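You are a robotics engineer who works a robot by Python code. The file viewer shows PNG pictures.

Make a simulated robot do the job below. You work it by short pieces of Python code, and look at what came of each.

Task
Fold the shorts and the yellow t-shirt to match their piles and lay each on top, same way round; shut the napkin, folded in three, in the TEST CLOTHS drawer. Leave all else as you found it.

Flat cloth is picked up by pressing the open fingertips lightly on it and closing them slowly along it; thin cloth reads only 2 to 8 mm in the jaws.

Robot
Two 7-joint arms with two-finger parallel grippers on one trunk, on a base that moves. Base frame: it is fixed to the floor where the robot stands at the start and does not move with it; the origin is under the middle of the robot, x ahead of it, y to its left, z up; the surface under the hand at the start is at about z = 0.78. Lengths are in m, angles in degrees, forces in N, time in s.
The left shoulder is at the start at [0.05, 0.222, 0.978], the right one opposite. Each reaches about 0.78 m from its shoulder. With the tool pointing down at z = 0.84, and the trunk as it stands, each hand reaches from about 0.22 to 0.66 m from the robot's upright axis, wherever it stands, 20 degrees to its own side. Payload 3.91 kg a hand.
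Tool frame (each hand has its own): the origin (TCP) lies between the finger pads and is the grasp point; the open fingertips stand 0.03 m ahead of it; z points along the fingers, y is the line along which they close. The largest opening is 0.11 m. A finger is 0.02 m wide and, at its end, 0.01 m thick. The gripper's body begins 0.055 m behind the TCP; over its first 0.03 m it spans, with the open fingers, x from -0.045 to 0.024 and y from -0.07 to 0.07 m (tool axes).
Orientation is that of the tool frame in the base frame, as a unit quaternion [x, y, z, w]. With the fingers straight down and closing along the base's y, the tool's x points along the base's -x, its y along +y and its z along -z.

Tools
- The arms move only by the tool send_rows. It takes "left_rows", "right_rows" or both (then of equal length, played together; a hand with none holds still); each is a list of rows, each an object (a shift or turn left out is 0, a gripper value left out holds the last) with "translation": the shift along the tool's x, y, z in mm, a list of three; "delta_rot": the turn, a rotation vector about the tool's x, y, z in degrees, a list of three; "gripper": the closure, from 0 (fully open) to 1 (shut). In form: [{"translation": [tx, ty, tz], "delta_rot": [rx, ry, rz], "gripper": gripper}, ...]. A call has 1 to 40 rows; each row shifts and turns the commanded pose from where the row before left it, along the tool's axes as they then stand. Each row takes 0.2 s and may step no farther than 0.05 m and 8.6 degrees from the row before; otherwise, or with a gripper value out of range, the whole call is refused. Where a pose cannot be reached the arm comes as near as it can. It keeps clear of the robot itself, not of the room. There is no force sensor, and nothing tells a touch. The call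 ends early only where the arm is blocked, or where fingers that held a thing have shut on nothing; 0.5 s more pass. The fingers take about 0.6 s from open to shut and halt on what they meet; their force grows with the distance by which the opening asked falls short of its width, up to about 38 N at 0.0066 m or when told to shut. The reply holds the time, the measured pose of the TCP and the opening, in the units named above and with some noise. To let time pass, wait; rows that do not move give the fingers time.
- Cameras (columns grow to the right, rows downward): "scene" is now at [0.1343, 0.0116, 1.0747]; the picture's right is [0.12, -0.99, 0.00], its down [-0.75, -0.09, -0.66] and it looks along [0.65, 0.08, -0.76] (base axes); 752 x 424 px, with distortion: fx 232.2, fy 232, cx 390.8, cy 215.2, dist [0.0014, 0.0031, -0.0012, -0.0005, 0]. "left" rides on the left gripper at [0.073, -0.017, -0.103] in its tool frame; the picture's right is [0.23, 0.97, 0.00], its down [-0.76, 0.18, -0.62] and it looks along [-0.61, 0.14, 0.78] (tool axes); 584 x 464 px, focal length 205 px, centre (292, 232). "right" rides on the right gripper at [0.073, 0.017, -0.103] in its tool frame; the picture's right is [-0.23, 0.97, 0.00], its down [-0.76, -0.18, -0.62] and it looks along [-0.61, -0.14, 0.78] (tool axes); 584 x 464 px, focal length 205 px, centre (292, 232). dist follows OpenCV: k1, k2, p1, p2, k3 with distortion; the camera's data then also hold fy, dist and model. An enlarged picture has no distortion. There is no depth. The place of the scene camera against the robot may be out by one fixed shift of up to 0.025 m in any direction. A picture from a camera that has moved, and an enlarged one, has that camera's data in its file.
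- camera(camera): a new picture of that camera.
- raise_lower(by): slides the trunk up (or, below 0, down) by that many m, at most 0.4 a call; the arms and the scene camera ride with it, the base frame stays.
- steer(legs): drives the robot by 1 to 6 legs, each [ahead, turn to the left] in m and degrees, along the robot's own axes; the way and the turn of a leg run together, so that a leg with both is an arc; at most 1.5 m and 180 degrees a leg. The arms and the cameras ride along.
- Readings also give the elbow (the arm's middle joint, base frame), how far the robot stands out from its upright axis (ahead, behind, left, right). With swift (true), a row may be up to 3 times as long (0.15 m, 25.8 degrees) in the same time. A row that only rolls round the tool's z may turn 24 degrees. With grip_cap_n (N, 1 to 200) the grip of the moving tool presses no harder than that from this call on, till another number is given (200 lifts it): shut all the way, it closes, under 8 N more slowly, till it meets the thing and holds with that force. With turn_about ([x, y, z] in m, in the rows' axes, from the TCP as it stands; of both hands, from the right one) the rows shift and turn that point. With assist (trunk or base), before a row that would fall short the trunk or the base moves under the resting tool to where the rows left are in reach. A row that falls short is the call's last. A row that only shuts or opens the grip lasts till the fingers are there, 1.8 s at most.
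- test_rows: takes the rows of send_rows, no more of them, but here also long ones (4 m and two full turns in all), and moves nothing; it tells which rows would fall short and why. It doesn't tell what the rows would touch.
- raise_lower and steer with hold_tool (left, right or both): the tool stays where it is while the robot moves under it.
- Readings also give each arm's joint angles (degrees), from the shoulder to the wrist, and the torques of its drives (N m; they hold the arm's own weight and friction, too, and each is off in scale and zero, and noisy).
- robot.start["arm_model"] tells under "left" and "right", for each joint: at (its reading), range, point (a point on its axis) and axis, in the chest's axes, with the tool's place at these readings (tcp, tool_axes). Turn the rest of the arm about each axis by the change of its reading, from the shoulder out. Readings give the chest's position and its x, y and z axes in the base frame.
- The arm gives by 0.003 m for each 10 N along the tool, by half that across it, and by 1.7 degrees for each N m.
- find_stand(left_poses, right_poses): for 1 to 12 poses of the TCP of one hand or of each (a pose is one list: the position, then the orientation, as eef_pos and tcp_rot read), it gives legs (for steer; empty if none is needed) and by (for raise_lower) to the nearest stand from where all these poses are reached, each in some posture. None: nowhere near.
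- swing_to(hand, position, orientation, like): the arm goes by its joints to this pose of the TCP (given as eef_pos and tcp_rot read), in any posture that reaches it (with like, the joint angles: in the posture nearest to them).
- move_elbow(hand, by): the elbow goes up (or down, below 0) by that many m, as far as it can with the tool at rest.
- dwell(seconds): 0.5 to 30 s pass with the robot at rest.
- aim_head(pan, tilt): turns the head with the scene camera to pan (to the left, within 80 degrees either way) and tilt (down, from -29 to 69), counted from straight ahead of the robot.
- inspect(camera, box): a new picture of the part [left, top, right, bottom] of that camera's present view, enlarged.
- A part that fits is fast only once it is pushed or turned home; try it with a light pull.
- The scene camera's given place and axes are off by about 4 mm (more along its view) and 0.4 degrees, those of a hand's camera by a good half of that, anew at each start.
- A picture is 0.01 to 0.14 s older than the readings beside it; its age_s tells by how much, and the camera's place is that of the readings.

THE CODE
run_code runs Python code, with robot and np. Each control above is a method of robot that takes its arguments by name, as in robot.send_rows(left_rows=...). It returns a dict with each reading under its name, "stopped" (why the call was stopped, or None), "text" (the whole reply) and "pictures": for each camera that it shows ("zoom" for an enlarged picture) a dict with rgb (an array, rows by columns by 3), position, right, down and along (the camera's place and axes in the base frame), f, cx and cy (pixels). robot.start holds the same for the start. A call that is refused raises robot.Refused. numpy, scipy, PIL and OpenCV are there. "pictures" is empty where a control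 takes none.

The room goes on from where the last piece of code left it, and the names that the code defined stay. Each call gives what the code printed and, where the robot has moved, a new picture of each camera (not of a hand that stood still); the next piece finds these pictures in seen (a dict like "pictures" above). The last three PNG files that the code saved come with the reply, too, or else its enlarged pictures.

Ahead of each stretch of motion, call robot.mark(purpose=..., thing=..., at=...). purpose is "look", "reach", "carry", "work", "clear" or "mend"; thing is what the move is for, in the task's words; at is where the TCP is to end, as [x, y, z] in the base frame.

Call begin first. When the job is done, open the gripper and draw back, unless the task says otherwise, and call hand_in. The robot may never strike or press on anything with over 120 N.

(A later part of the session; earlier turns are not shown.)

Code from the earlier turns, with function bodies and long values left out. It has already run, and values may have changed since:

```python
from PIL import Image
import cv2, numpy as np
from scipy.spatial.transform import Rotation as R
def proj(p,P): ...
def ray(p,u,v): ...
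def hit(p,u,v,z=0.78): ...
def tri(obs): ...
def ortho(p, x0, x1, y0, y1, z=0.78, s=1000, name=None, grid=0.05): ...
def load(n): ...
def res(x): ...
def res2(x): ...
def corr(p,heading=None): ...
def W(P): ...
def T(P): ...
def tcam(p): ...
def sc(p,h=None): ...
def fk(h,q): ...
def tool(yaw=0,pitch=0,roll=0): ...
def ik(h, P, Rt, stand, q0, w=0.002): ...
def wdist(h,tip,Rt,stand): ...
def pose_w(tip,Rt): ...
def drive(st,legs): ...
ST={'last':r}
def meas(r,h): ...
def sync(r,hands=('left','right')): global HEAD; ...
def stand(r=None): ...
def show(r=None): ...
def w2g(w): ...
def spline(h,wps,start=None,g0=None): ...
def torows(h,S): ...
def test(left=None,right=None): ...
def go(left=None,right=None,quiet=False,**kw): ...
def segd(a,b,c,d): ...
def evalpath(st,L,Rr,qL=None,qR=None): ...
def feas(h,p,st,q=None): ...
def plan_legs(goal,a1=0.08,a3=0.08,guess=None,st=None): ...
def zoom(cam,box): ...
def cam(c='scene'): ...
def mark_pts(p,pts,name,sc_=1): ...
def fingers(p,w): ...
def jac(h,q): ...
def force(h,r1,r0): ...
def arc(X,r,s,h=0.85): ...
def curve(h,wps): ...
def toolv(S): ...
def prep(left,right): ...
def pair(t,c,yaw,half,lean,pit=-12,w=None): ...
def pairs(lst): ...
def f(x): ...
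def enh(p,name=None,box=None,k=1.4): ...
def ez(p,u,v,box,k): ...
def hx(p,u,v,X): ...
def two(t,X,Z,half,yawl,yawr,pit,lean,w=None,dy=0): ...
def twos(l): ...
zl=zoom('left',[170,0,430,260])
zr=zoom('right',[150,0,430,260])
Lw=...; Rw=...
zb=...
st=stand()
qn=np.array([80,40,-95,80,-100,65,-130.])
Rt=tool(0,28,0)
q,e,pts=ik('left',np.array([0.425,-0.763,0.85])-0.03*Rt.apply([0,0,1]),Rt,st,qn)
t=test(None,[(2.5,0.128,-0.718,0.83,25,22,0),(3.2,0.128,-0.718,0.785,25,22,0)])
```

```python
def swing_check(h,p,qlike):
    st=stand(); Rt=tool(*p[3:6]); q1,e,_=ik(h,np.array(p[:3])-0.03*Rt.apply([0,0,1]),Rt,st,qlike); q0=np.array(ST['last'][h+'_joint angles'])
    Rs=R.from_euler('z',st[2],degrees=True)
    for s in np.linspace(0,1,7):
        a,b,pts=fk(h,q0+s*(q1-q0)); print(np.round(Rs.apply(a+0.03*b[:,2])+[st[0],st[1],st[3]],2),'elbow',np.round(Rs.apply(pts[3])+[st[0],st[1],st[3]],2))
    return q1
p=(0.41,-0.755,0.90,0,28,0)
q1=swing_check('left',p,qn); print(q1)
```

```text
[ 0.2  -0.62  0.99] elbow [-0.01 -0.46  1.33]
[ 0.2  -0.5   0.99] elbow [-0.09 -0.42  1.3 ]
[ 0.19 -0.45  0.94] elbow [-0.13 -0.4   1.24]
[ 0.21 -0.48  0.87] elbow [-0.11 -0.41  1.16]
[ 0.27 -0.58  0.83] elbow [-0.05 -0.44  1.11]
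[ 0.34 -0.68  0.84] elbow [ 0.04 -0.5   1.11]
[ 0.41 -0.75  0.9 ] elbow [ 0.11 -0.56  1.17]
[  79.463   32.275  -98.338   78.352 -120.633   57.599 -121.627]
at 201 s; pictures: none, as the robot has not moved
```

```python
robot.mark(purpose='reach',thing='yellow t-shirt',at=W([0.41,-0.763,0.815]).tolist())
p=(0.40,-0.75,0.925,0,28,0); pw=pose_w(p[:3],tool(*p[3:]))
r=robot.swing_to(hand='left',position=pw[:3],orientation=pw[3:],like=[float(x) for x in q1]); sync(r,('left',)); show(r)
Lw=[(2.6,0.427,-0.764,0.812,0,28,0,0.032)]
Rw=[(1.5,0.16,-0.90,0.89,10,12,0,0.036),(2.6,0.128,-0.718,0.818,25,22,0,0.036)]
t=test(Lw,Rw)
if 'every row' in t['text']:
    r=go(Lw,Rw)
    zr=zoom('right',[210,90,390,233]); zl=zoom('left',[205,100,385,243])
    mark_pts(zr,fingers((0.128,-0.718,0.783,25,22,0),0.036),'a.png'); mark_pts(zl,fingers((0.427,-0.764,0.783,0,28,0),0.032),'b.png')
```

```text
t 205.3 stopped None stand [-0.204 -0.922 -0.65   1.223]
  left [0.4, -0.7497, 0.9251, -0.0511, 28.1512, -0.1145] w 0.0395 elbow [ 0.102 -0.545  1.183] q [81.4, 36.0, -96.8, 84.7, -120.5, 61.0, -120.6] tau [14.59, 0.39, 6.64, 0.5, -0.24, -0.18, 0.15]
  right [0.2004, -1.2045, 0.9901, -19.9244, 0.1439, -0.2121] w 0.0395 elbow [-0.008 -1.389  1.132] q [54.5, 56.9, -48.2, 112.2, -103.8, 106.8, -114.5] tau [10.48, 3.51, 5.22, 1.85, 0.02, -0.05, -0.04]
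left 14 max step mm 11.0 deg 0.0
right 14 max step mm 43.5 deg 4.4
every row is in reach
t 208.7 stopped None stand [-0.204 -0.922 -0.65   1.224]
  left [0.4265, -0.7634, 0.8114, 0.0334, 28.054, 0.2234] w 0.0335 elbow [ 0.114 -0.603  1.124] q [69.9, 23.5, -99.3, 61.4, -124.0, 47.7, -124.0] tau [15.36, 0.42, 5.26, 0.6, -0.21, -0.26, 0.07]
  right [0.1286, -0.7179, 0.8173, 25.1767, 21.7718, -0.2151] w 0.0364 elbow [ 0.063 -1.039  1.051] q [51.9, -17.6, -96.5, 74.9, -147.3, 79.6, -107.6] tau [9.77, -5.77, 4.47, 4.38, -0.26, -0.16, 0.03]
at 209 s; pictures: scene, right, left, a.png, b.png
```

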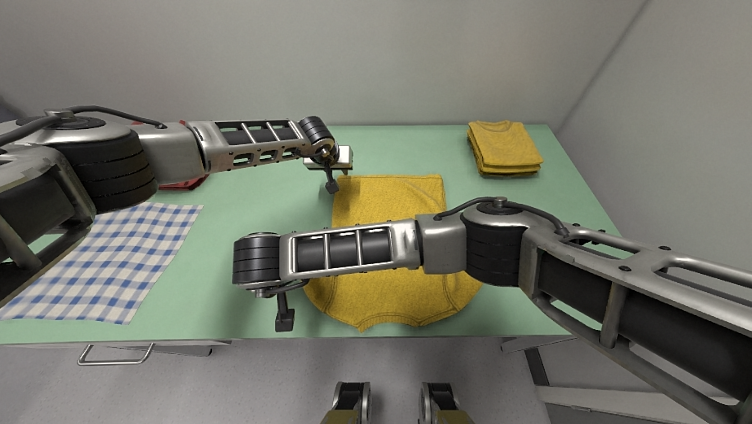

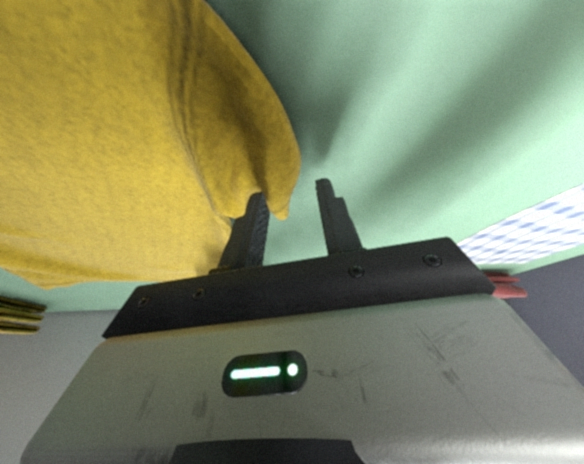

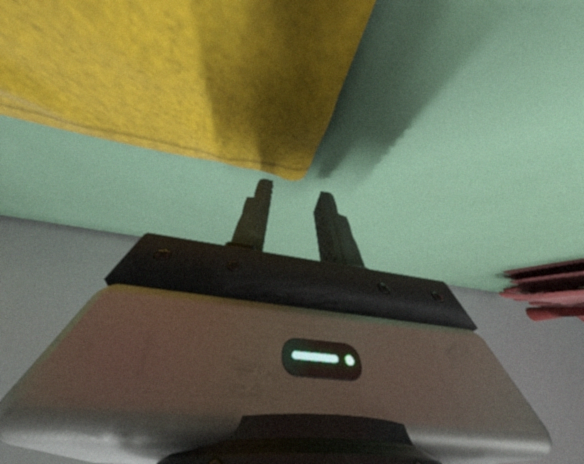

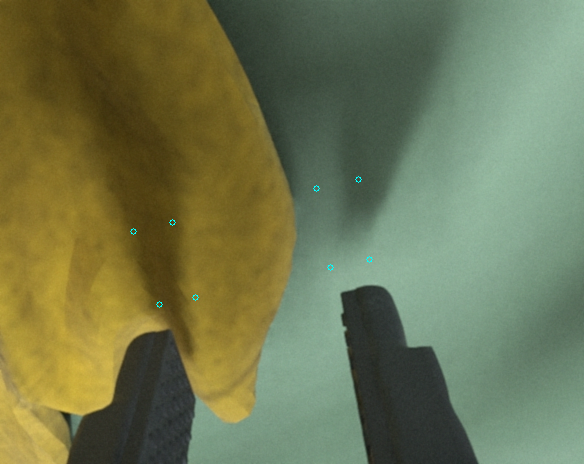

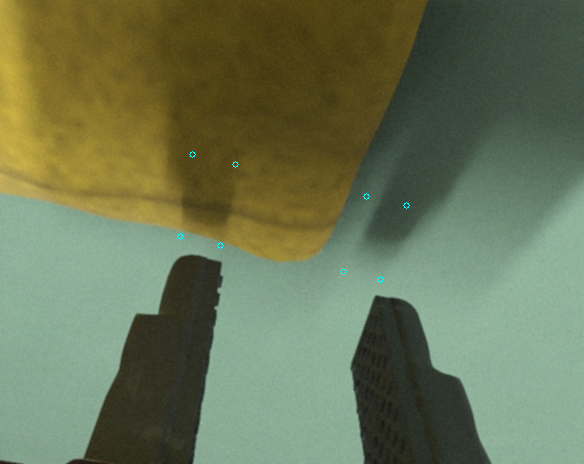

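```python
robot.mark(purpose='work',thing='yellow t-shirt',at=W([0.41,-0.865,0.82]).tolist())
Lw=[(0.9,0.427,-0.765,0.784,0,28,-2,0.032),(2.1,0.427,-0.779,0.784,0,28,-1,0.0),(2.5,0.427,-0.7795,0.7845,0,28,-1,0.0)]
Rw=[(0.9,0.128,-0.719,0.7845,25,22,-4,0.036),(2.1,0.134,-0.733,0.7845,25,22,-2,0.0),(2.5,0.134,-0.7335,0.785,25,22,-2,0.0)]
r=go(Lw,Rw)
zr=zoom('right',[210,110,390,253]); zl=zoom('left',[205,110,385,253])
```

```text
t 212.0 stopped None stand [-0.204 -0.923 -0.65   1.223]
  left [0.4275, -0.7792, 0.7863, 0.1708, 28.1081, -1.1143] w 0.0029 elbow [ 0.115 -0.623  1.108] q [67.1, 19.5, -99.2, 55.2, -124.0, 44.1, -124.4] tau [13.5, -0.75, 4.3, 0.58, 0.03, -0.28, 0.07]
  right [0.1343, -0.7329, 0.7868, 25.1862, 22.3391, -2.1807] w 0.0034 elbow [ 0.056 -1.046  1.037] q [48.9, -16.2, -98.1, 72.3, -150.8, 77.3, -108.6] tau [8.26, -5.02, 3.39, 2.59, 0.07, 0.21, 0.01]
at 212 s; pictures: scene, right, left, 233_zoom.png, 234_zoom.png
```

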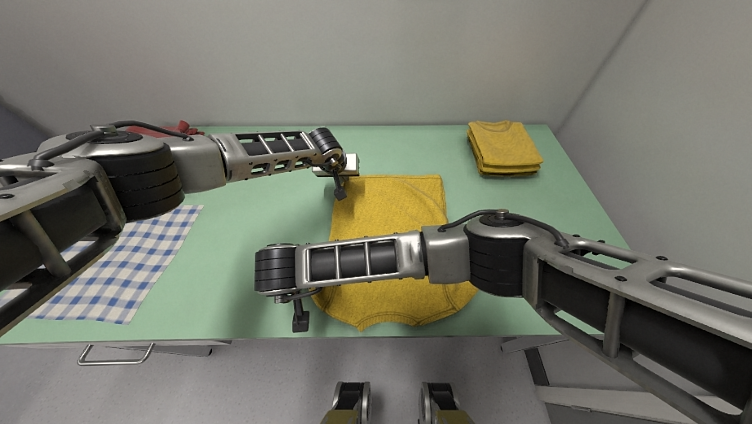

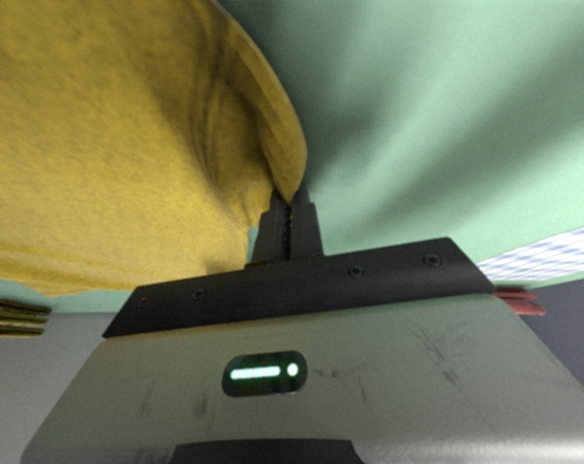

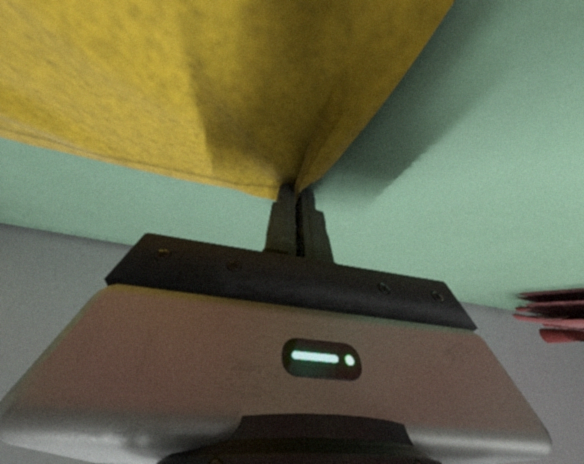

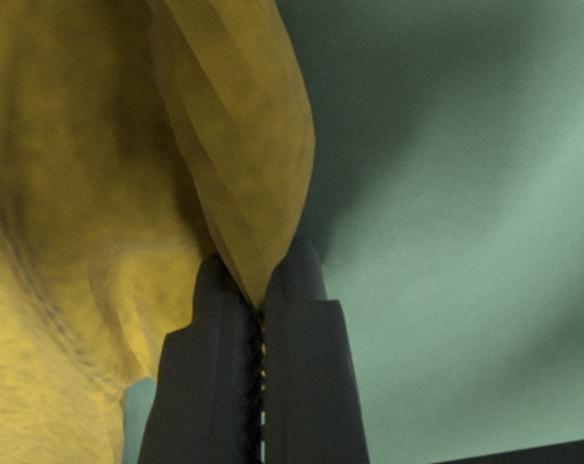

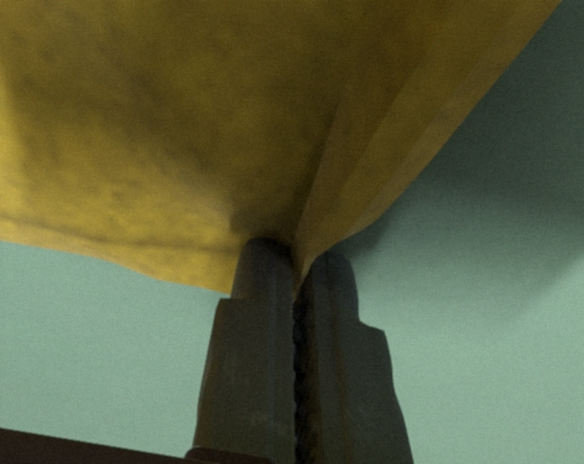

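```python
Lw=[(0.4,0.427,-0.783,0.797,0,28,0),(1.2,0.427,-0.818,0.826,0,32,5),(1.9,0.427,-0.853,0.816,0,36,13),(2.5,0.427,-0.866,0.798,0,38,18)]
Rw=[(0.4,0.134,-0.742,0.803,24,21,0),(1.2,0.134,-0.815,0.868,10,14,8),(1.9,0.134,-0.893,0.838,-4,8,24),(2.5,0.134,-0.917,0.80,-10,5,36)]
t=test(Lw,Rw)
if 'every row' in t['text']:
    r=go(Lw,Rw)
    zb=zoom('scene',[290,160,520,335])
```

```text
left 13 max step mm 13.2 deg 2.7
right 13 max step mm 28.5 deg 6.3
every row is in reach
t 215.1 stopped None stand [-0.204 -0.922 -0.65   1.224]
  left [0.4267, -0.8657, 0.7976, 0.3591, 38.0574, 18.2305] w 0.0026 elbow [ 0.121 -0.734  1.101] q [66.9, -2.1, -108.7, 44.2, -142.9, 58.9, -108.9] tau [15.34, -2.13, 3.82, -0.05, -0.47, 0.12, 0.05]
  right [0.1349, -0.9178, 0.7999, -10.028, 4.9215, 35.9273] w 0.0034 elbow [-0.016 -1.306  1.014] q [32.6, 35.8, -75.2, 110.9, -138.2, 49.7, -98.9] tau [8.54, 0.07, 3.97, 4.89, 0.11, -0.53, 0.03]
at 215 s; pictures: scene, right, left, 238_zoom.png
```

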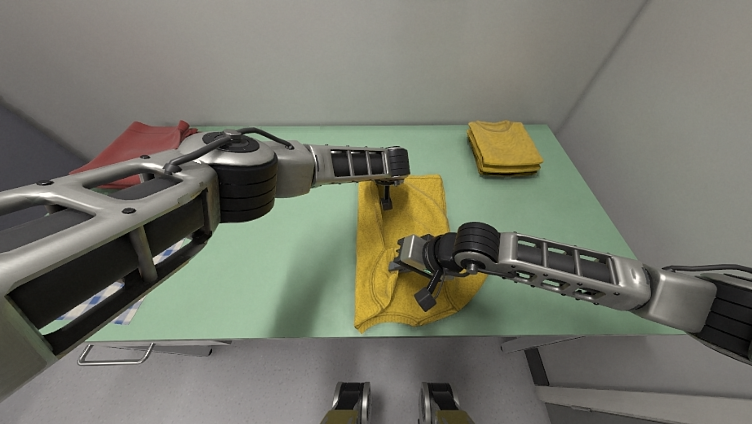

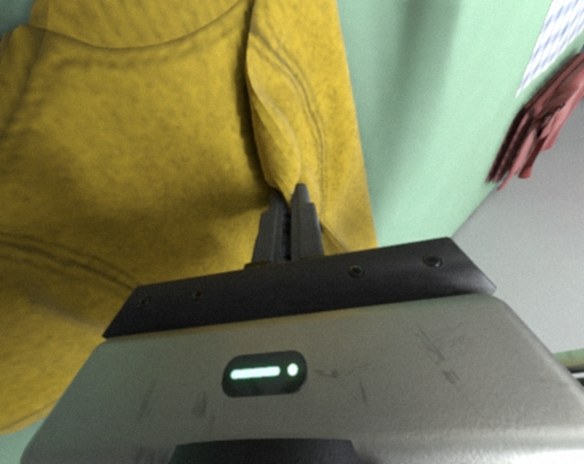

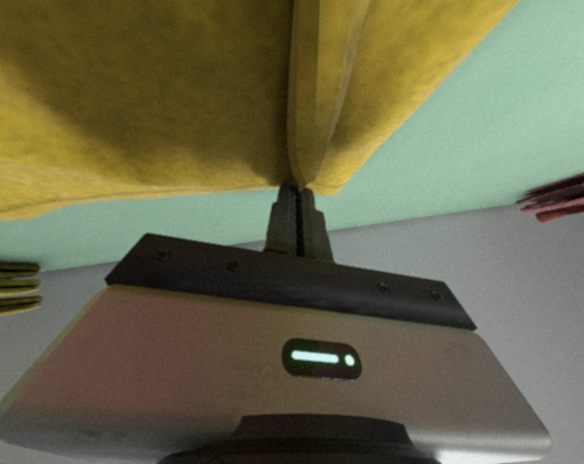

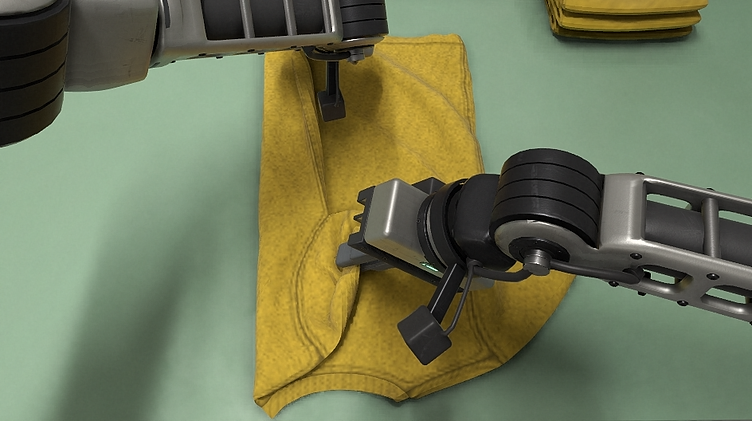

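```python
ortho(zb,0.0,0.5,-1.2,-0.7,z=0.787,s=1800,name='o1.png');
```

```text
at 215 s; pictures: o1.png
```

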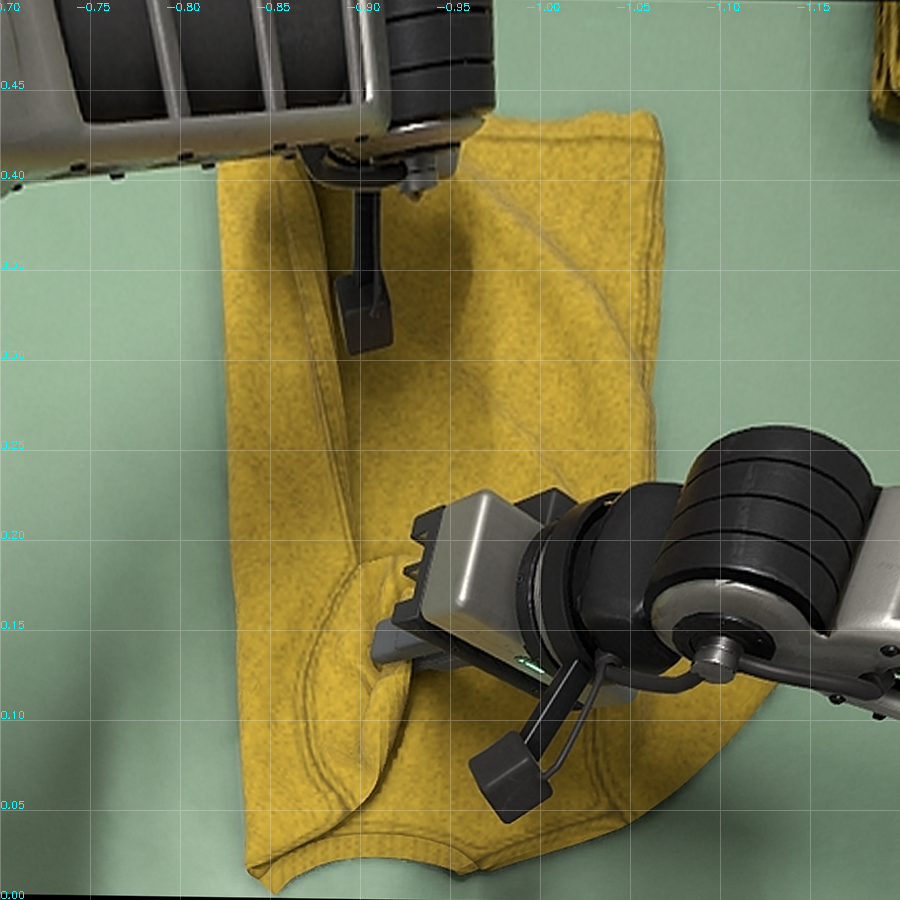

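```python
Rw=[(0.6,0.133,-0.897,0.815,-8,5,32),(1.2,0.133,-0.893,0.799,-8,5,34)]
r=go(None,Rw)
zb=zoom('scene',[290,160,520,335]); ortho(zb,0.0,0.5,-1.2,-0.7,z=0.787,s=1800,name='o1.png');
```

```text
t 216.6 stopped None stand [-0.204 -0.922 -0.65   1.224]
  left [0.4267, -0.8659, 0.7976, 0.3591, 38.0574, 18.2305] w 0.0026 elbow [ 0.121 -0.734  1.101] q [66.8, -2.2, -108.7, 44.0, -142.9, 58.9, -108.9] tau [14.85, -2.53, 3.82, 0.03, -0.53, 0.1, 0.02]
  right [0.1339, -0.8933, 0.7987, -8.3316, 4.786, 33.798] w 0.0034 elbow [-0.005 -1.28   1.004] q [33.4, 30.2, -75.4, 108.2, -139.1, 54.3, -99.2] tau [8.18, 0.22, 3.81, 5.36, 0.08, -0.61, 0.0]
at 217 s; pictures: scene, right, o1.png
```

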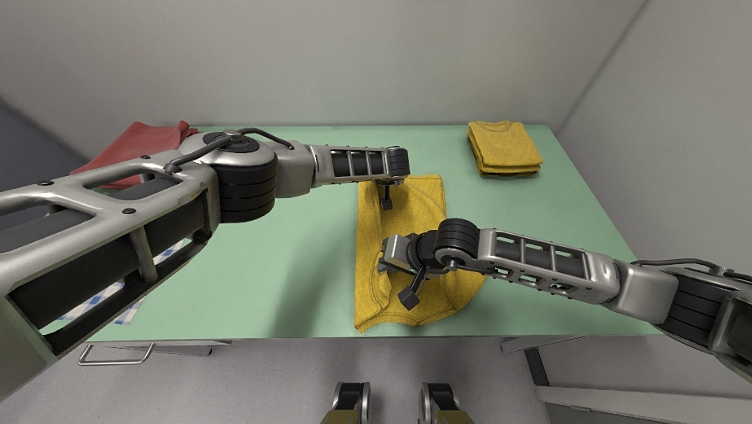

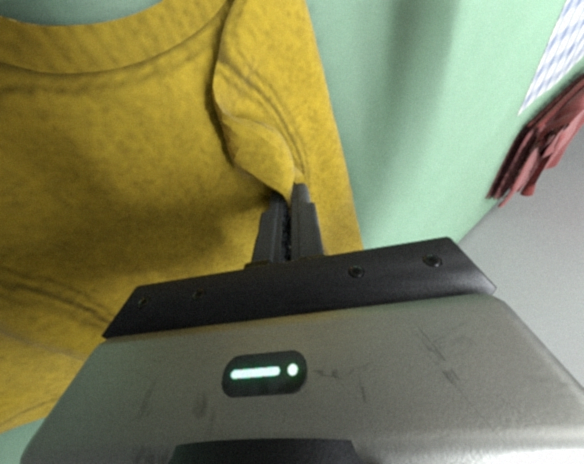

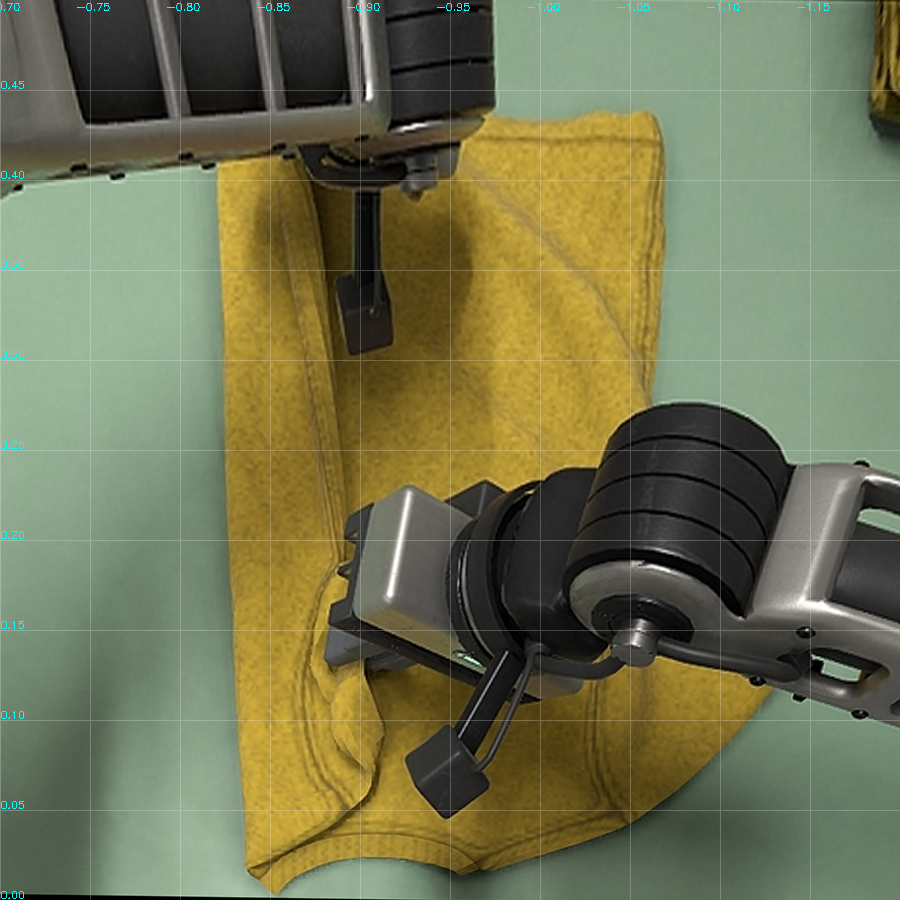

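```python
robot.mark(purpose='mend',thing='yellow t-shirt',at=W([0.133,-0.91,0.825]).tolist())
Rw=[(0.6,0.133,-0.85,0.85,0,8,18),(1.3,0.132,-0.785,0.858,10,14,4),(1.8,0.132,-0.825,0.864,6,12,10),(2.4,0.133,-0.875,0.838,-4,8,24),(3.0,0.133,-0.896,0.80,-10,5,36)]
t=test(None,Rw)
r=go(None,Rw)
zb=zoom('scene',[290,160,520,335]); ortho(zb,0.0,0.5,-1.2,-0.7,z=0.787,s=1800,name='o1.png');
```

```text
right 15 max step mm 29.4 deg 6.6
every row is in reach
t 220.1 stopped None stand [-0.204 -0.922 -0.65   1.223]
  left [0.4267, -0.8659, 0.7977, 0.3591, 38.0574, 18.2305] w 0.0026 elbow [ 0.121 -0.734  1.101] q [66.9, -2.1, -108.7, 44.2, -142.8, 59.0, -108.9] tau [14.95, -2.53, 3.58, -0.28, -0.51, 0.1, 0.03]
  right [0.1336, -0.8967, 0.7997, -10.0787, 5.1508, 35.8286] w 0.0034 elbow [-0.012 -1.288  1.004] q [32.5, 31.9, -75.6, 109.6, -141.1, 51.5, -96.6] tau [7.62, -0.65, 4.09, 5.29, -0.08, -0.54, 0.04]
at 220 s; pictures: scene, right, o1.png
```

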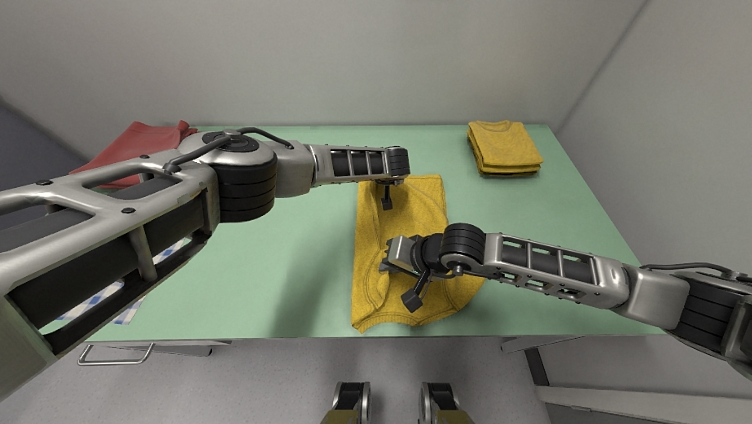

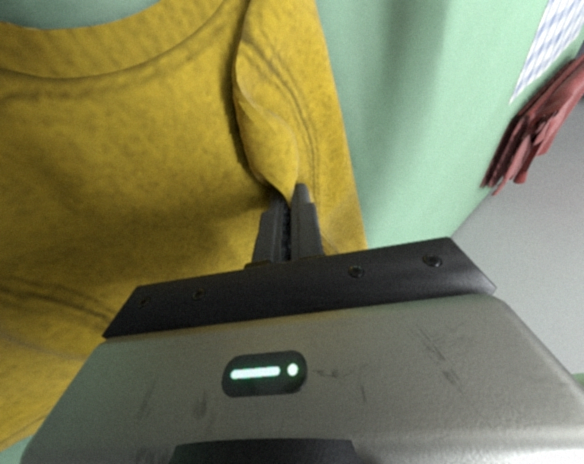

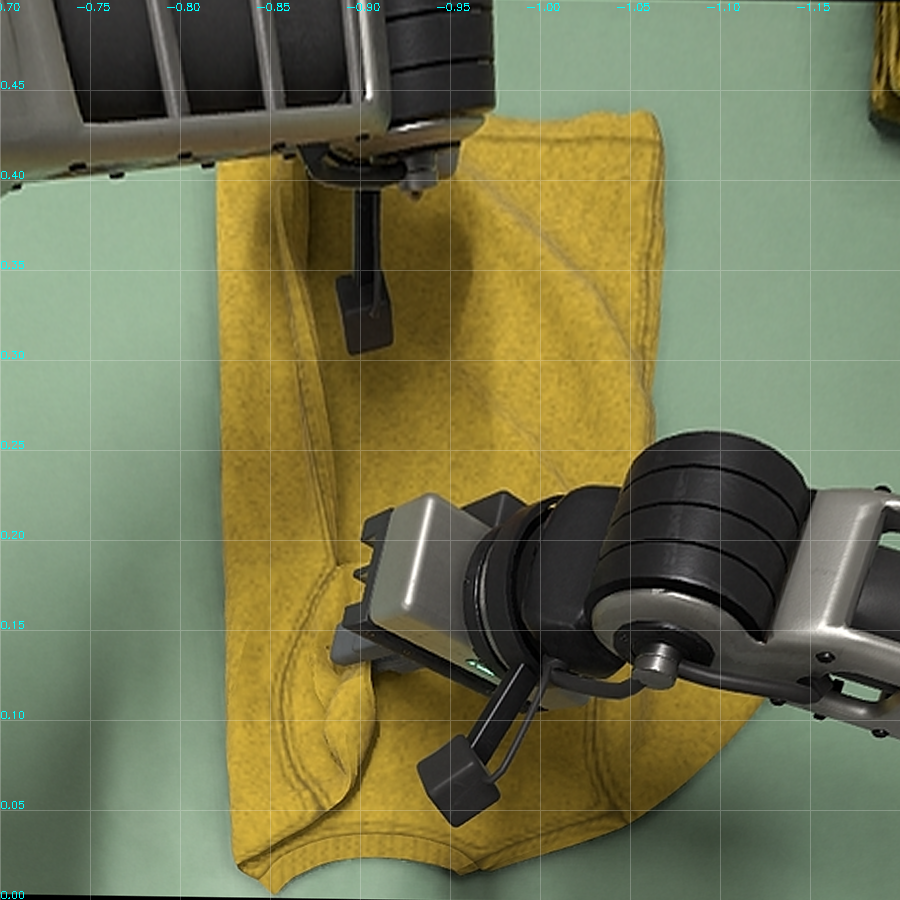

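```python
robot.mark(purpose='clear',thing='yellow t-shirt',at=W([0.28,-0.8,0.92]).tolist())
Lw=[(0.6,0.427,-0.866,0.804,0,38,10,0.032),(1.3,0.427,-0.868,0.801,0,38,-8,0.034),(2.2,0.427,-0.92,0.80,0,39,-10,0.034),(2.8,0.41,-0.92,0.835,0,35,-6,0.034),(4.0,0.27,-0.82,0.90,-10,20,0,0.036)]
Rw=[(0.6,0.133,-0.897,0.808,-8,5,22,0.036),(1.4,0.133,-0.897,0.80,0,3,-10,0.04),(2.3,0.133,-0.96,0.797,0,3,-10,0.04),(2.9,0.15,-0.99,0.84,0,8,-5,0.036),(4.0,0.26,-1.16,0.90,0,20,0,0.032)]
t=test(Lw,Rw)
if 'every row' in t['text']:
    r=go(Lw,Rw)
    zb=zoom('scene',[290,160,520,335]); ortho(zb,0.0,0.5,-1.2,-0.7,z=0.785,s=1800,name='o1.png');
```

```text
left 21 max step mm 37.2 deg 4.8
right 21 max step mm 45.5 deg 7.9
every row is in reach
t 224.7 stopped None stand [-0.204 -0.922 -0.65   1.224]
  left [0.2696, -0.82, 0.9002, -9.8758, 19.9442, -0.0298] w 0.0346 elbow [ 0.101 -0.545  1.18 ] q [80.9, 36.2, -101.6, 107.4, -121.8, 68.4, -109.7] tau [12.1, -0.22, 5.81, 0.89, -0.18, -0.16, 0.04]
  right [0.2602, -1.1611, 0.9002, -0.003, 20.05, -0.1409] w 0.0333 elbow [ 0.001 -1.382  1.13 ] q [57.8, 55.6, -73.8, 112.3, -127.2, 75.3, -123.3] tau [11.11, 2.19, 5.45, 2.43, -0.35, -0.09, 0.05]
at 225 s; pictures: scene, right, left, o1.png
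```

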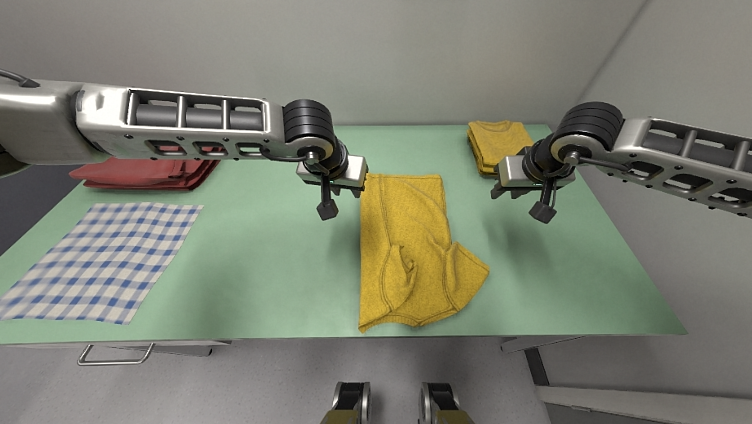

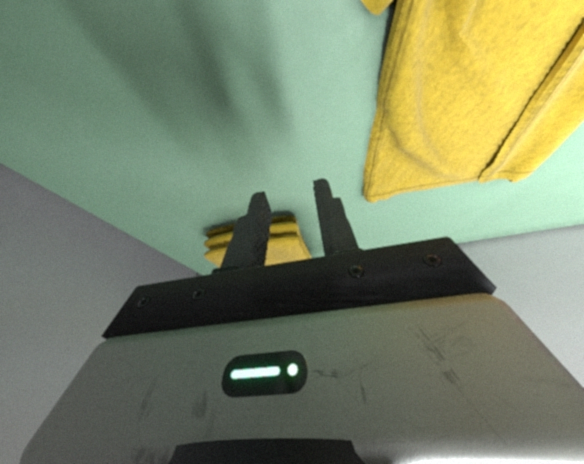

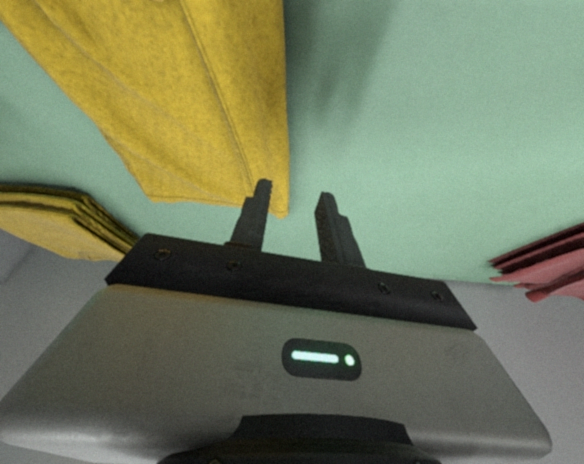

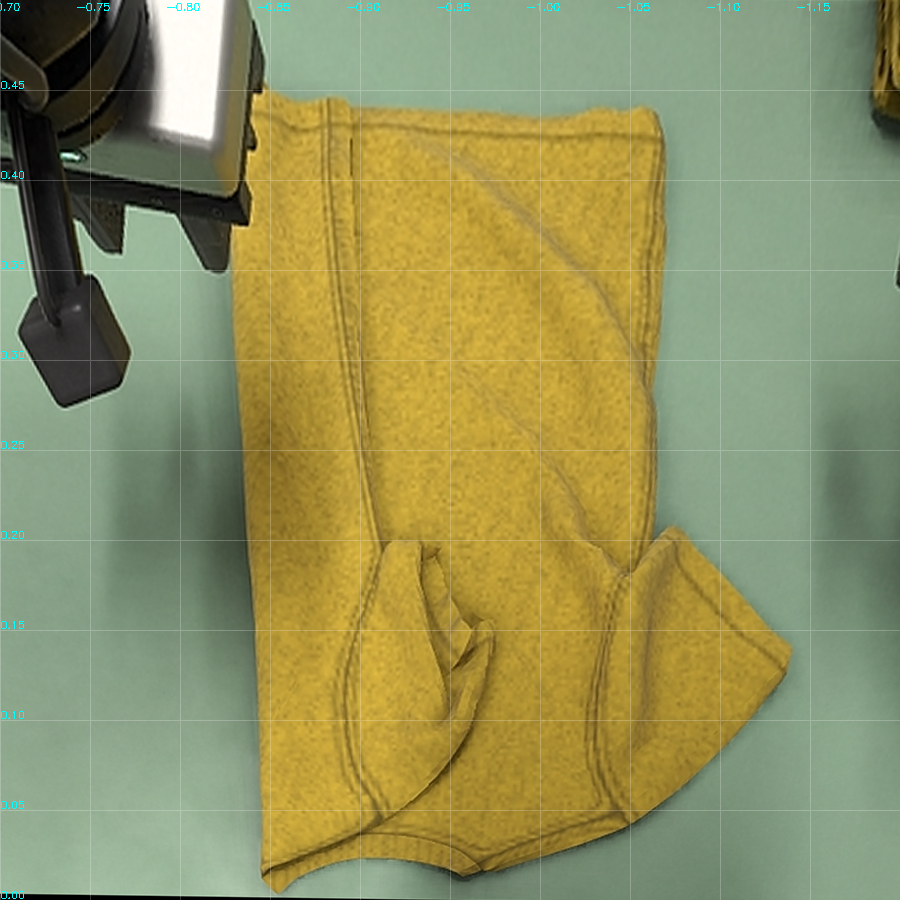

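```python
robot.mark(purpose='mend',thing='yellow t-shirt',at=W([0.115,-0.955,0.817]).tolist())
Lw=[(1.8,0.115,-0.952,0.825,-15,5,0,0.04)]
t=test(Lw,None)
if 'every row' in t['text']:
    r=go(Lw,None)
    zl=zoom('left',[190,70,400,237]); mark_pts(zl,fingers((0.115,-0.952,0.786,-15,5,0),0.04),'a.png')
```

```text
left 9 max step mm 30.5 deg 2.3
every row is in reach
t 226.9 stopped None stand [-0.204 -0.922 -0.65   1.224]
  left [0.1148, -0.9521, 0.8246, -14.8594, 4.9511, -0.0225] w 0.0408 elbow [ 0.126 -0.668  1.114] q [69.2, 10.6, -105.2, 104.1, -120.1, 77.3, -93.9] tau [10.29, -2.35, 5.71, 1.68, -0.02, -0.11, 0.02]
  right [0.2601, -1.1604, 0.9001, -0.003, 20.05, -0.1409] w 0.0333 elbow [ 0.002 -1.381  1.13 ] q [57.8, 55.4, -73.9, 112.3, -127.3, 75.5, -123.2] tau [10.68, 2.85, 5.67, 2.44, -0.27, -0.26, 0.01]
at 227 s; pictures: scene, left, a.png
```

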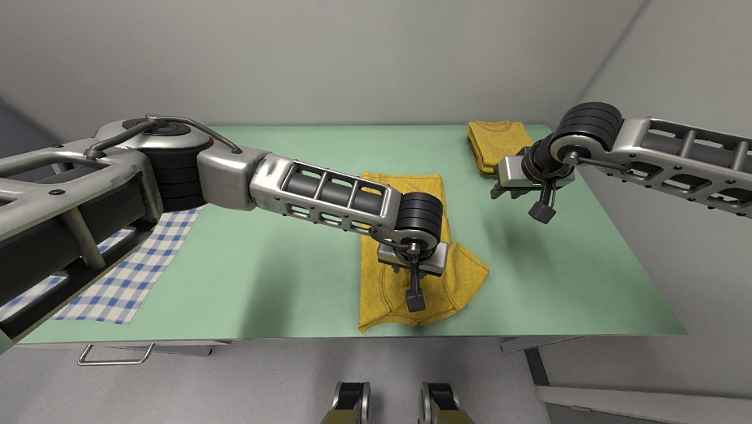

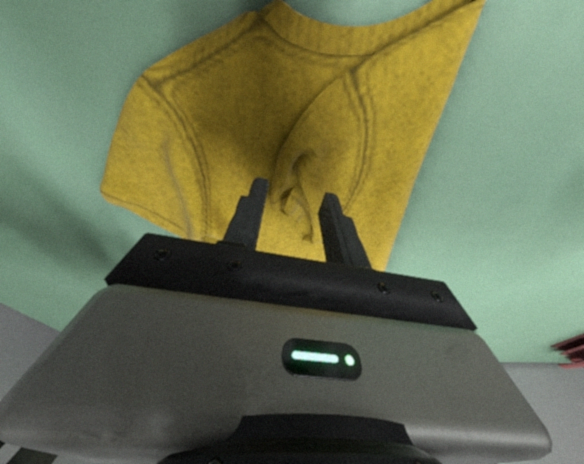

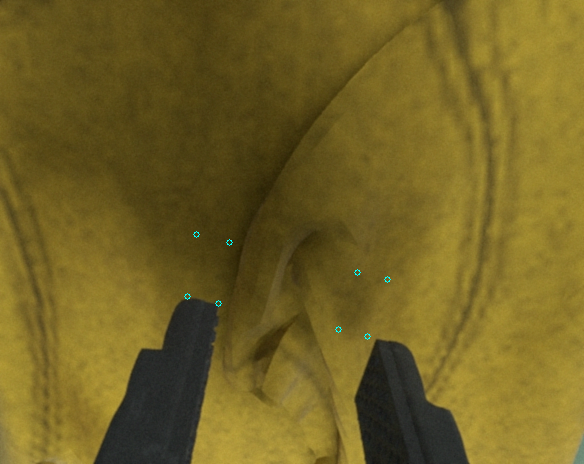

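```python
Lw=[(0.9,0.115,-0.953,0.7865,-15,5,0,0.04),(2.1,0.118,-0.941,0.7865,-15,5,0,0.0),(2.4,0.118,-0.9405,0.787,-15,5,0,0.0),(3.0,0.118,-0.935,0.805,-14,5,0,0.0)]
r=go(Lw,None)
zl=zoom('left',[170,70,420,269])
```

```text
t 230.4 stopped None stand [-0.204 -0.922 -0.65   1.224]
  left [0.1177, -0.9353, 0.805, -13.823, 4.9495, -0.0673] w 0.0044 elbow [ 0.121 -0.655  1.107] q [67.8, 13.2, -107.2, 103.9, -122.4, 74.6, -94.1] tau [11.26, -1.57, 5.48, 1.92, 0.06, 0.06, 0.13]
  right [0.2601, -1.1604, 0.9001, -0.003, 20.05, -0.1409] w 0.0333 elbow [ 0.002 -1.381  1.13 ] q [57.8, 55.5, -73.8, 112.3, -127.3, 75.5, -123.2] tau [10.82, 2.61, 5.59, 2.2, -0.29, -0.23, -0.01]
at 230 s; pictures: scene, left, 256_zoom.png
```

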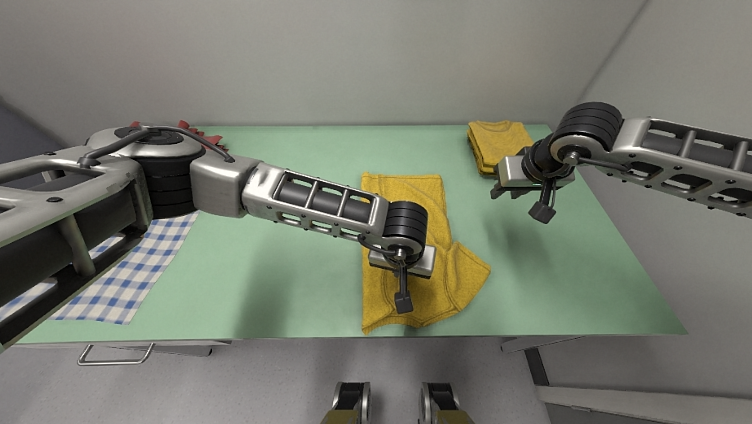

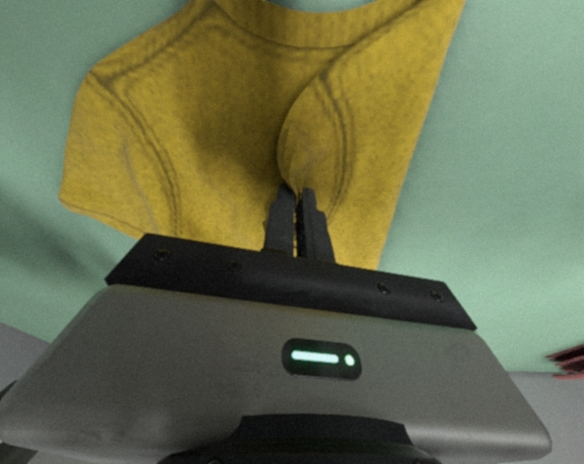

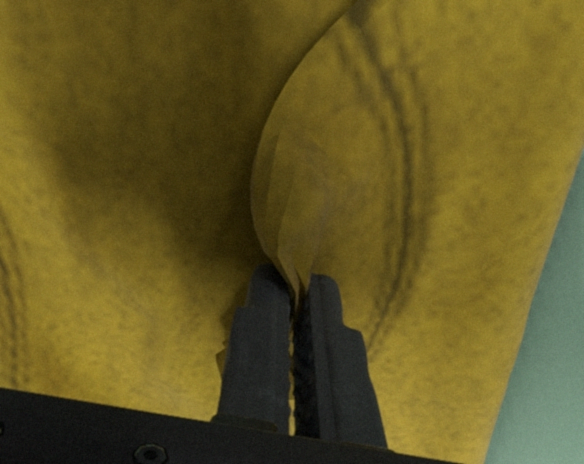

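```python
Lw=[(0.7,0.118,-0.87,0.84,-5,5,0),(1.5,0.118,-0.787,0.84,5,5,-8),(2.0,0.118,-0.825,0.845,0,5,2),(2.6,0.118,-0.868,0.826,-6,5,16),(3.2,0.118,-0.887,0.80,-8,5,28)]
t=test(Lw,None)
if 'every row' in t['text']:
    r=go(Lw,None)
    zb=zoom('scene',[290,160,520,335]); ortho(zb,0.0,0.5,-1.2,-0.7,z=0.785,s=1800,name='o1.png');
```

```text
left 16 max step mm 27.7 deg 5.6
every row is in reach
t 234.0 stopped None stand [-0.204 -0.922 -0.65   1.224]
  left [0.1177, -0.8875, 0.7998, -7.6871, 4.8232, 27.9313] w 0.0044 elbow [ 0.124 -0.723  1.104] q [67.8, -0.1, -113.5, 91.9, -117.4, 97.3, -86.6] tau [11.19, -2.74, 4.92, 1.57, 0.03, 0.4, 0.07]
  right [0.2601, -1.1603, 0.9001, -0.003, 20.05, -0.1409] w 0.0333 elbow [ 0.002 -1.381  1.13 ] q [57.9, 55.4, -73.9, 112.3, -127.3, 75.5, -123.2] tau [10.35, 3.1, 5.73, 2.24, -0.25, -0.25, 0.0]
at 234 s; pictures: scene, left, o1.png
```

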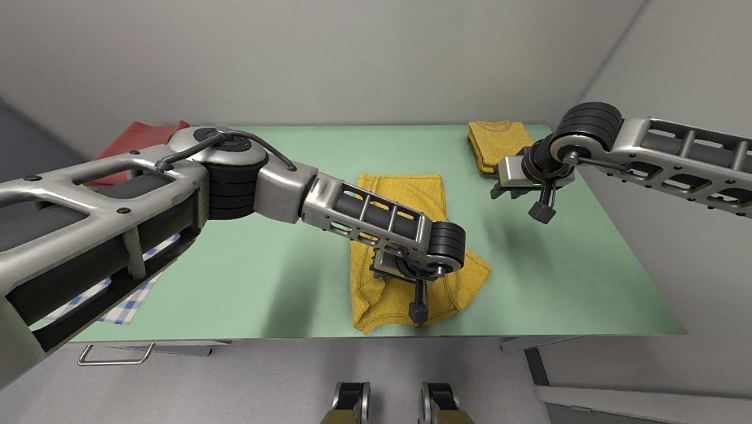

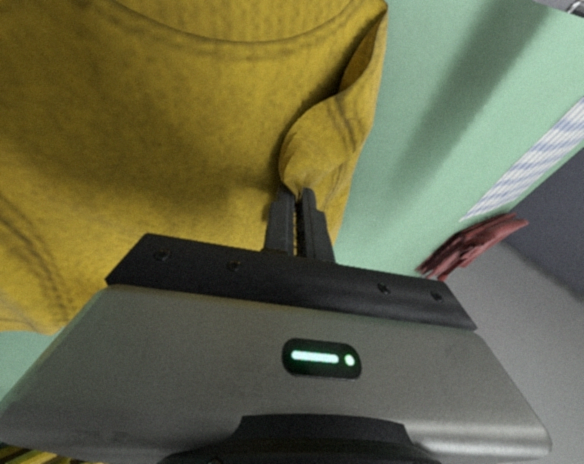

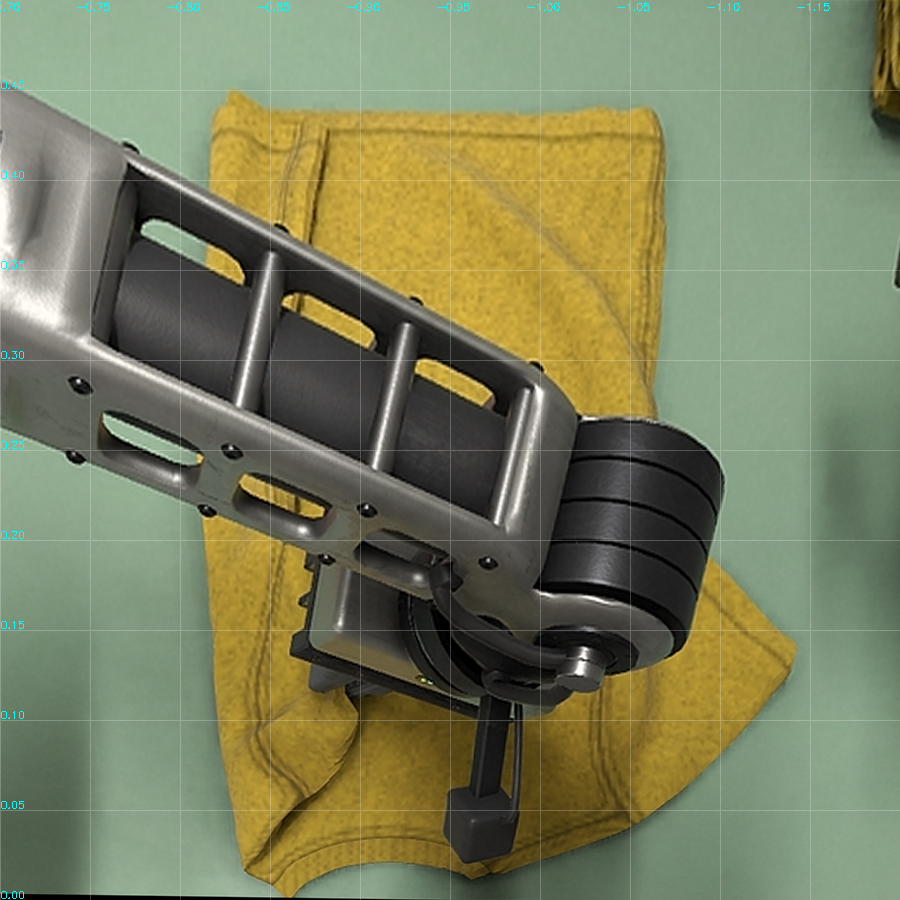

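```python
Lw=[(0.8,0.118,-0.906,0.799,-8,5,28,0.0),(1.5,0.118,-0.909,0.806,-8,5,24,0.03),(2.2,0.12,-0.93,0.85,-10,8,15,0.032),(3.4,0.125,-1.10,0.84,-30,22,0,0.034)]
Rw=[(1.6,0.26,-1.16,0.90,0,20,0,0.032),(3.4,0.425,-1.058,0.825,0,30,0,0.032)]
t=test(Lw,Rw)
if 'every row' in t['text']:
    r=go(Lw,Rw)
    zb=zoom('scene',[290,160,520,335]); ortho(zb,0.0,0.5,-1.2,-0.7,z=0.785,s=1500,name='o1.png');
    zr=zoom('right',[210,90,390,233]); zl=zoom('left',[205,70,405,229])
    mark_pts(zr,fingers((0.425,-1.058,0.783,0,30,0),0.032),'a.png'); mark_pts(zl,fingers((0.122,-1.114,0.783,-35,22,0),0.034),'b.png')
```

```text
left 17 max step mm 34.5 deg 6.4
right 17 max step mm 32.3 deg 1.6
every row is in reach
t 238.2 stopped None stand [-0.204 -0.922 -0.65   1.224]
  left [0.1253, -1.1007, 0.839, -30.0323, 21.9568, 0.0816] w 0.0343 elbow [ 0.115 -0.788  1.118] q [69.5, -12.7, -108.3, 87.5, -132.3, 72.4, -97.4] tau [10.08, -3.07, 5.89, 1.58, -0.37, -0.13, 0.11]
  right [0.4253, -1.0585, 0.825, -0.2772, 29.7916, -0.1228] w 0.0333 elbow [ 0.094 -1.231  1.084] q [59.9, 19.7, -78.0, 62.3, -139.0, 57.3, -129.1] tau [14.77, 0.32, 4.33, 3.0, -0.4, -0.38, 0.06]
at 238 s; pictures: scene, right, left, o1.png, a.png, b.png
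```

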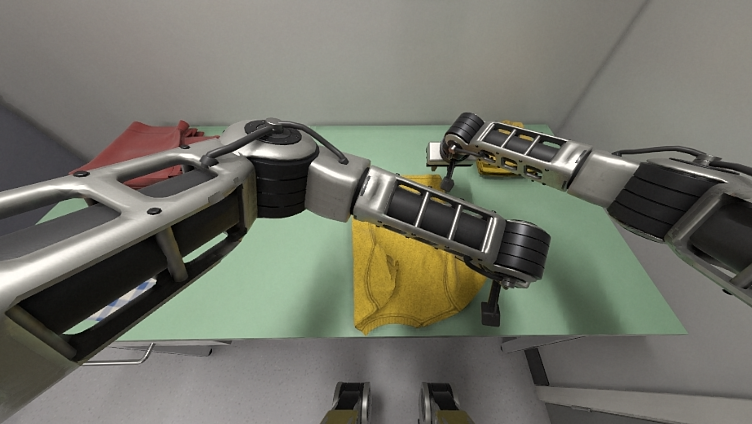

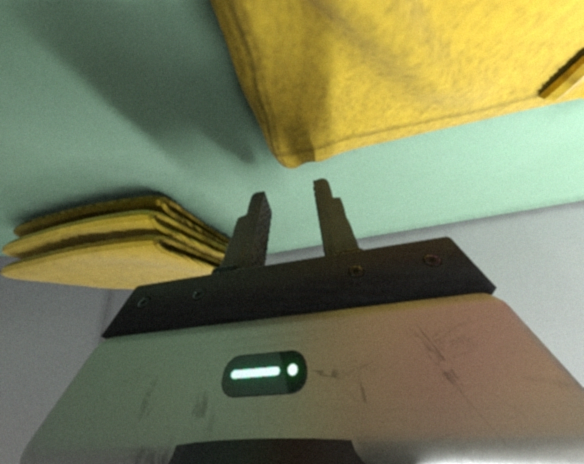

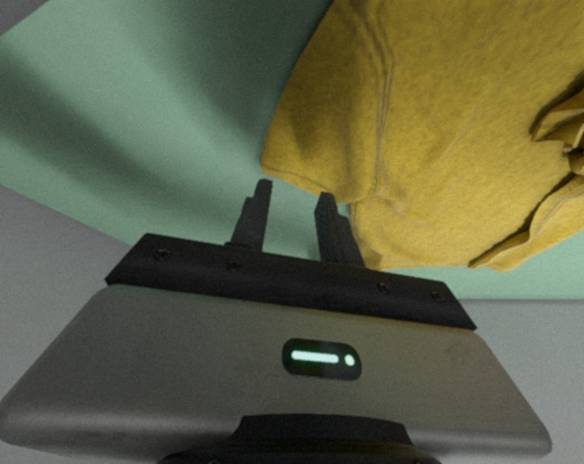

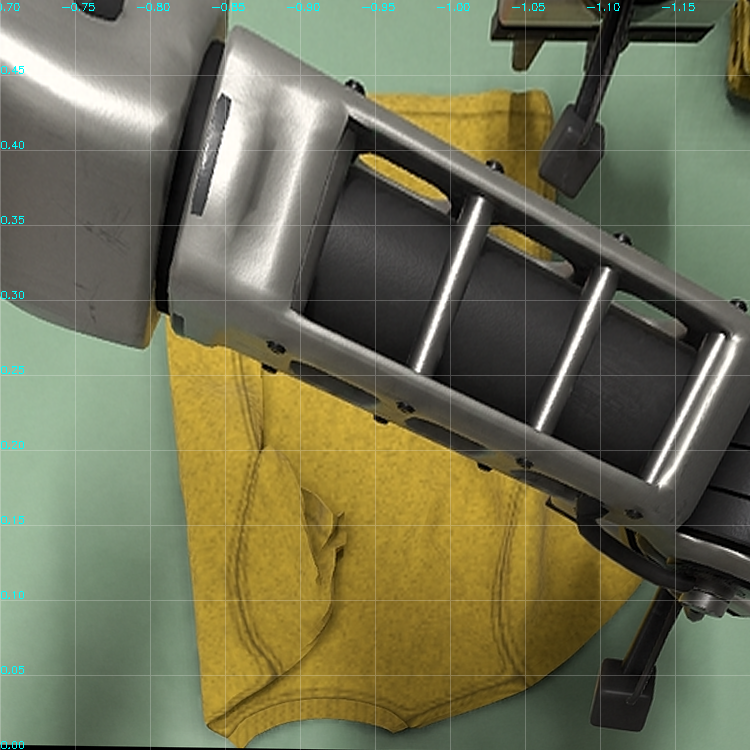

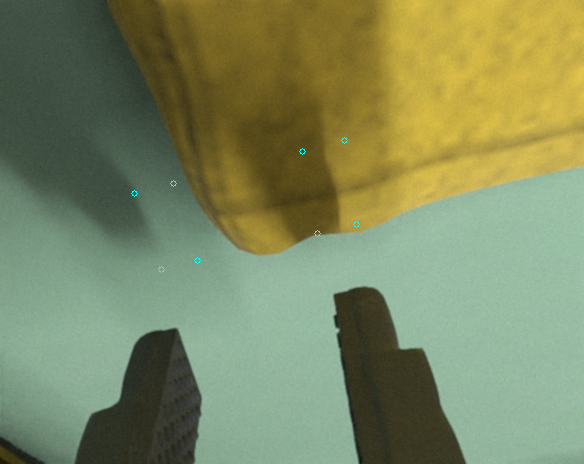

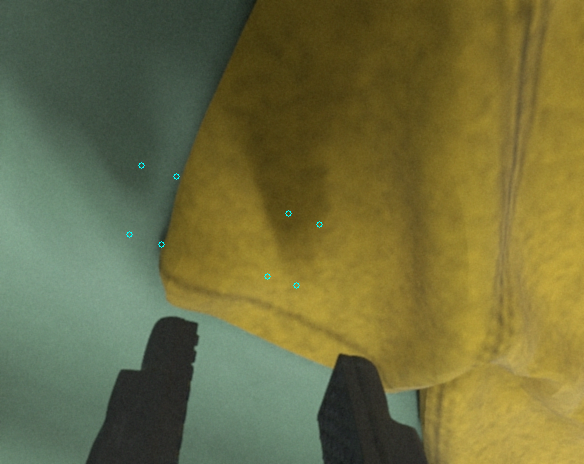

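```python
robot.mark(purpose='work',thing='yellow t-shirt',at=W([0.41,-0.942,0.82]).tolist())
Rw=[(1.1,0.423,-1.058,0.7842,0,30,2,0.032),(2.3,0.423,-1.044,0.7842,0,30,1,0.0),(2.7,0.423,-1.0435,0.7847,0,30,1,0.0)]
Lw=[(0.6,0.121,-1.116,0.805,-35,22,1,0.035),(1.1,0.12,-1.117,0.783,-35,22,2,0.035),(2.3,0.129,-1.104,0.783,-35,22,1,0.0),(2.7,0.129,-1.1035,0.7835,-35,22,1,0.0)]
t=test(Lw,Rw)
if 'every row' in t['text']:
    r=go(Lw,Rw)
    zr=zoom('right',[210,110,390,253]); zl=zoom('left',[205,110,385,253])
```

```text
left 14 max step mm 14.4 deg 2.2
right 14 max step mm 9.9 deg 0.5
every row is in reach
t 241.2 stopped None stand [-0.204 -0.922 -0.65   1.223]
  left [0.1276, -1.1058, 0.7857, -35.1139, 21.9039, 1.1796] w 0.0029 elbow [ 0.102 -0.796  1.093] q [64.4, -14.5, -113.5, 78.9, -135.4, 64.7, -103.3] tau [8.5, -2.4, 3.21, 0.49, 0.23, 0.32, 0.07]
  right [0.4238, -1.0441, 0.787, -0.1653, 30.4548, 1.129] w 0.0031 elbow [ 0.092 -1.208  1.068] q [57.1, 15.4, -79.2, 54.9, -140.8, 51.0, -128.4] tau [12.71, -1.35, 2.9, 2.57, 0.12, -0.18, 0.0]
at 241 s; pictures: scene, right, left, 270_zoom.png, 271_zoom.png
```

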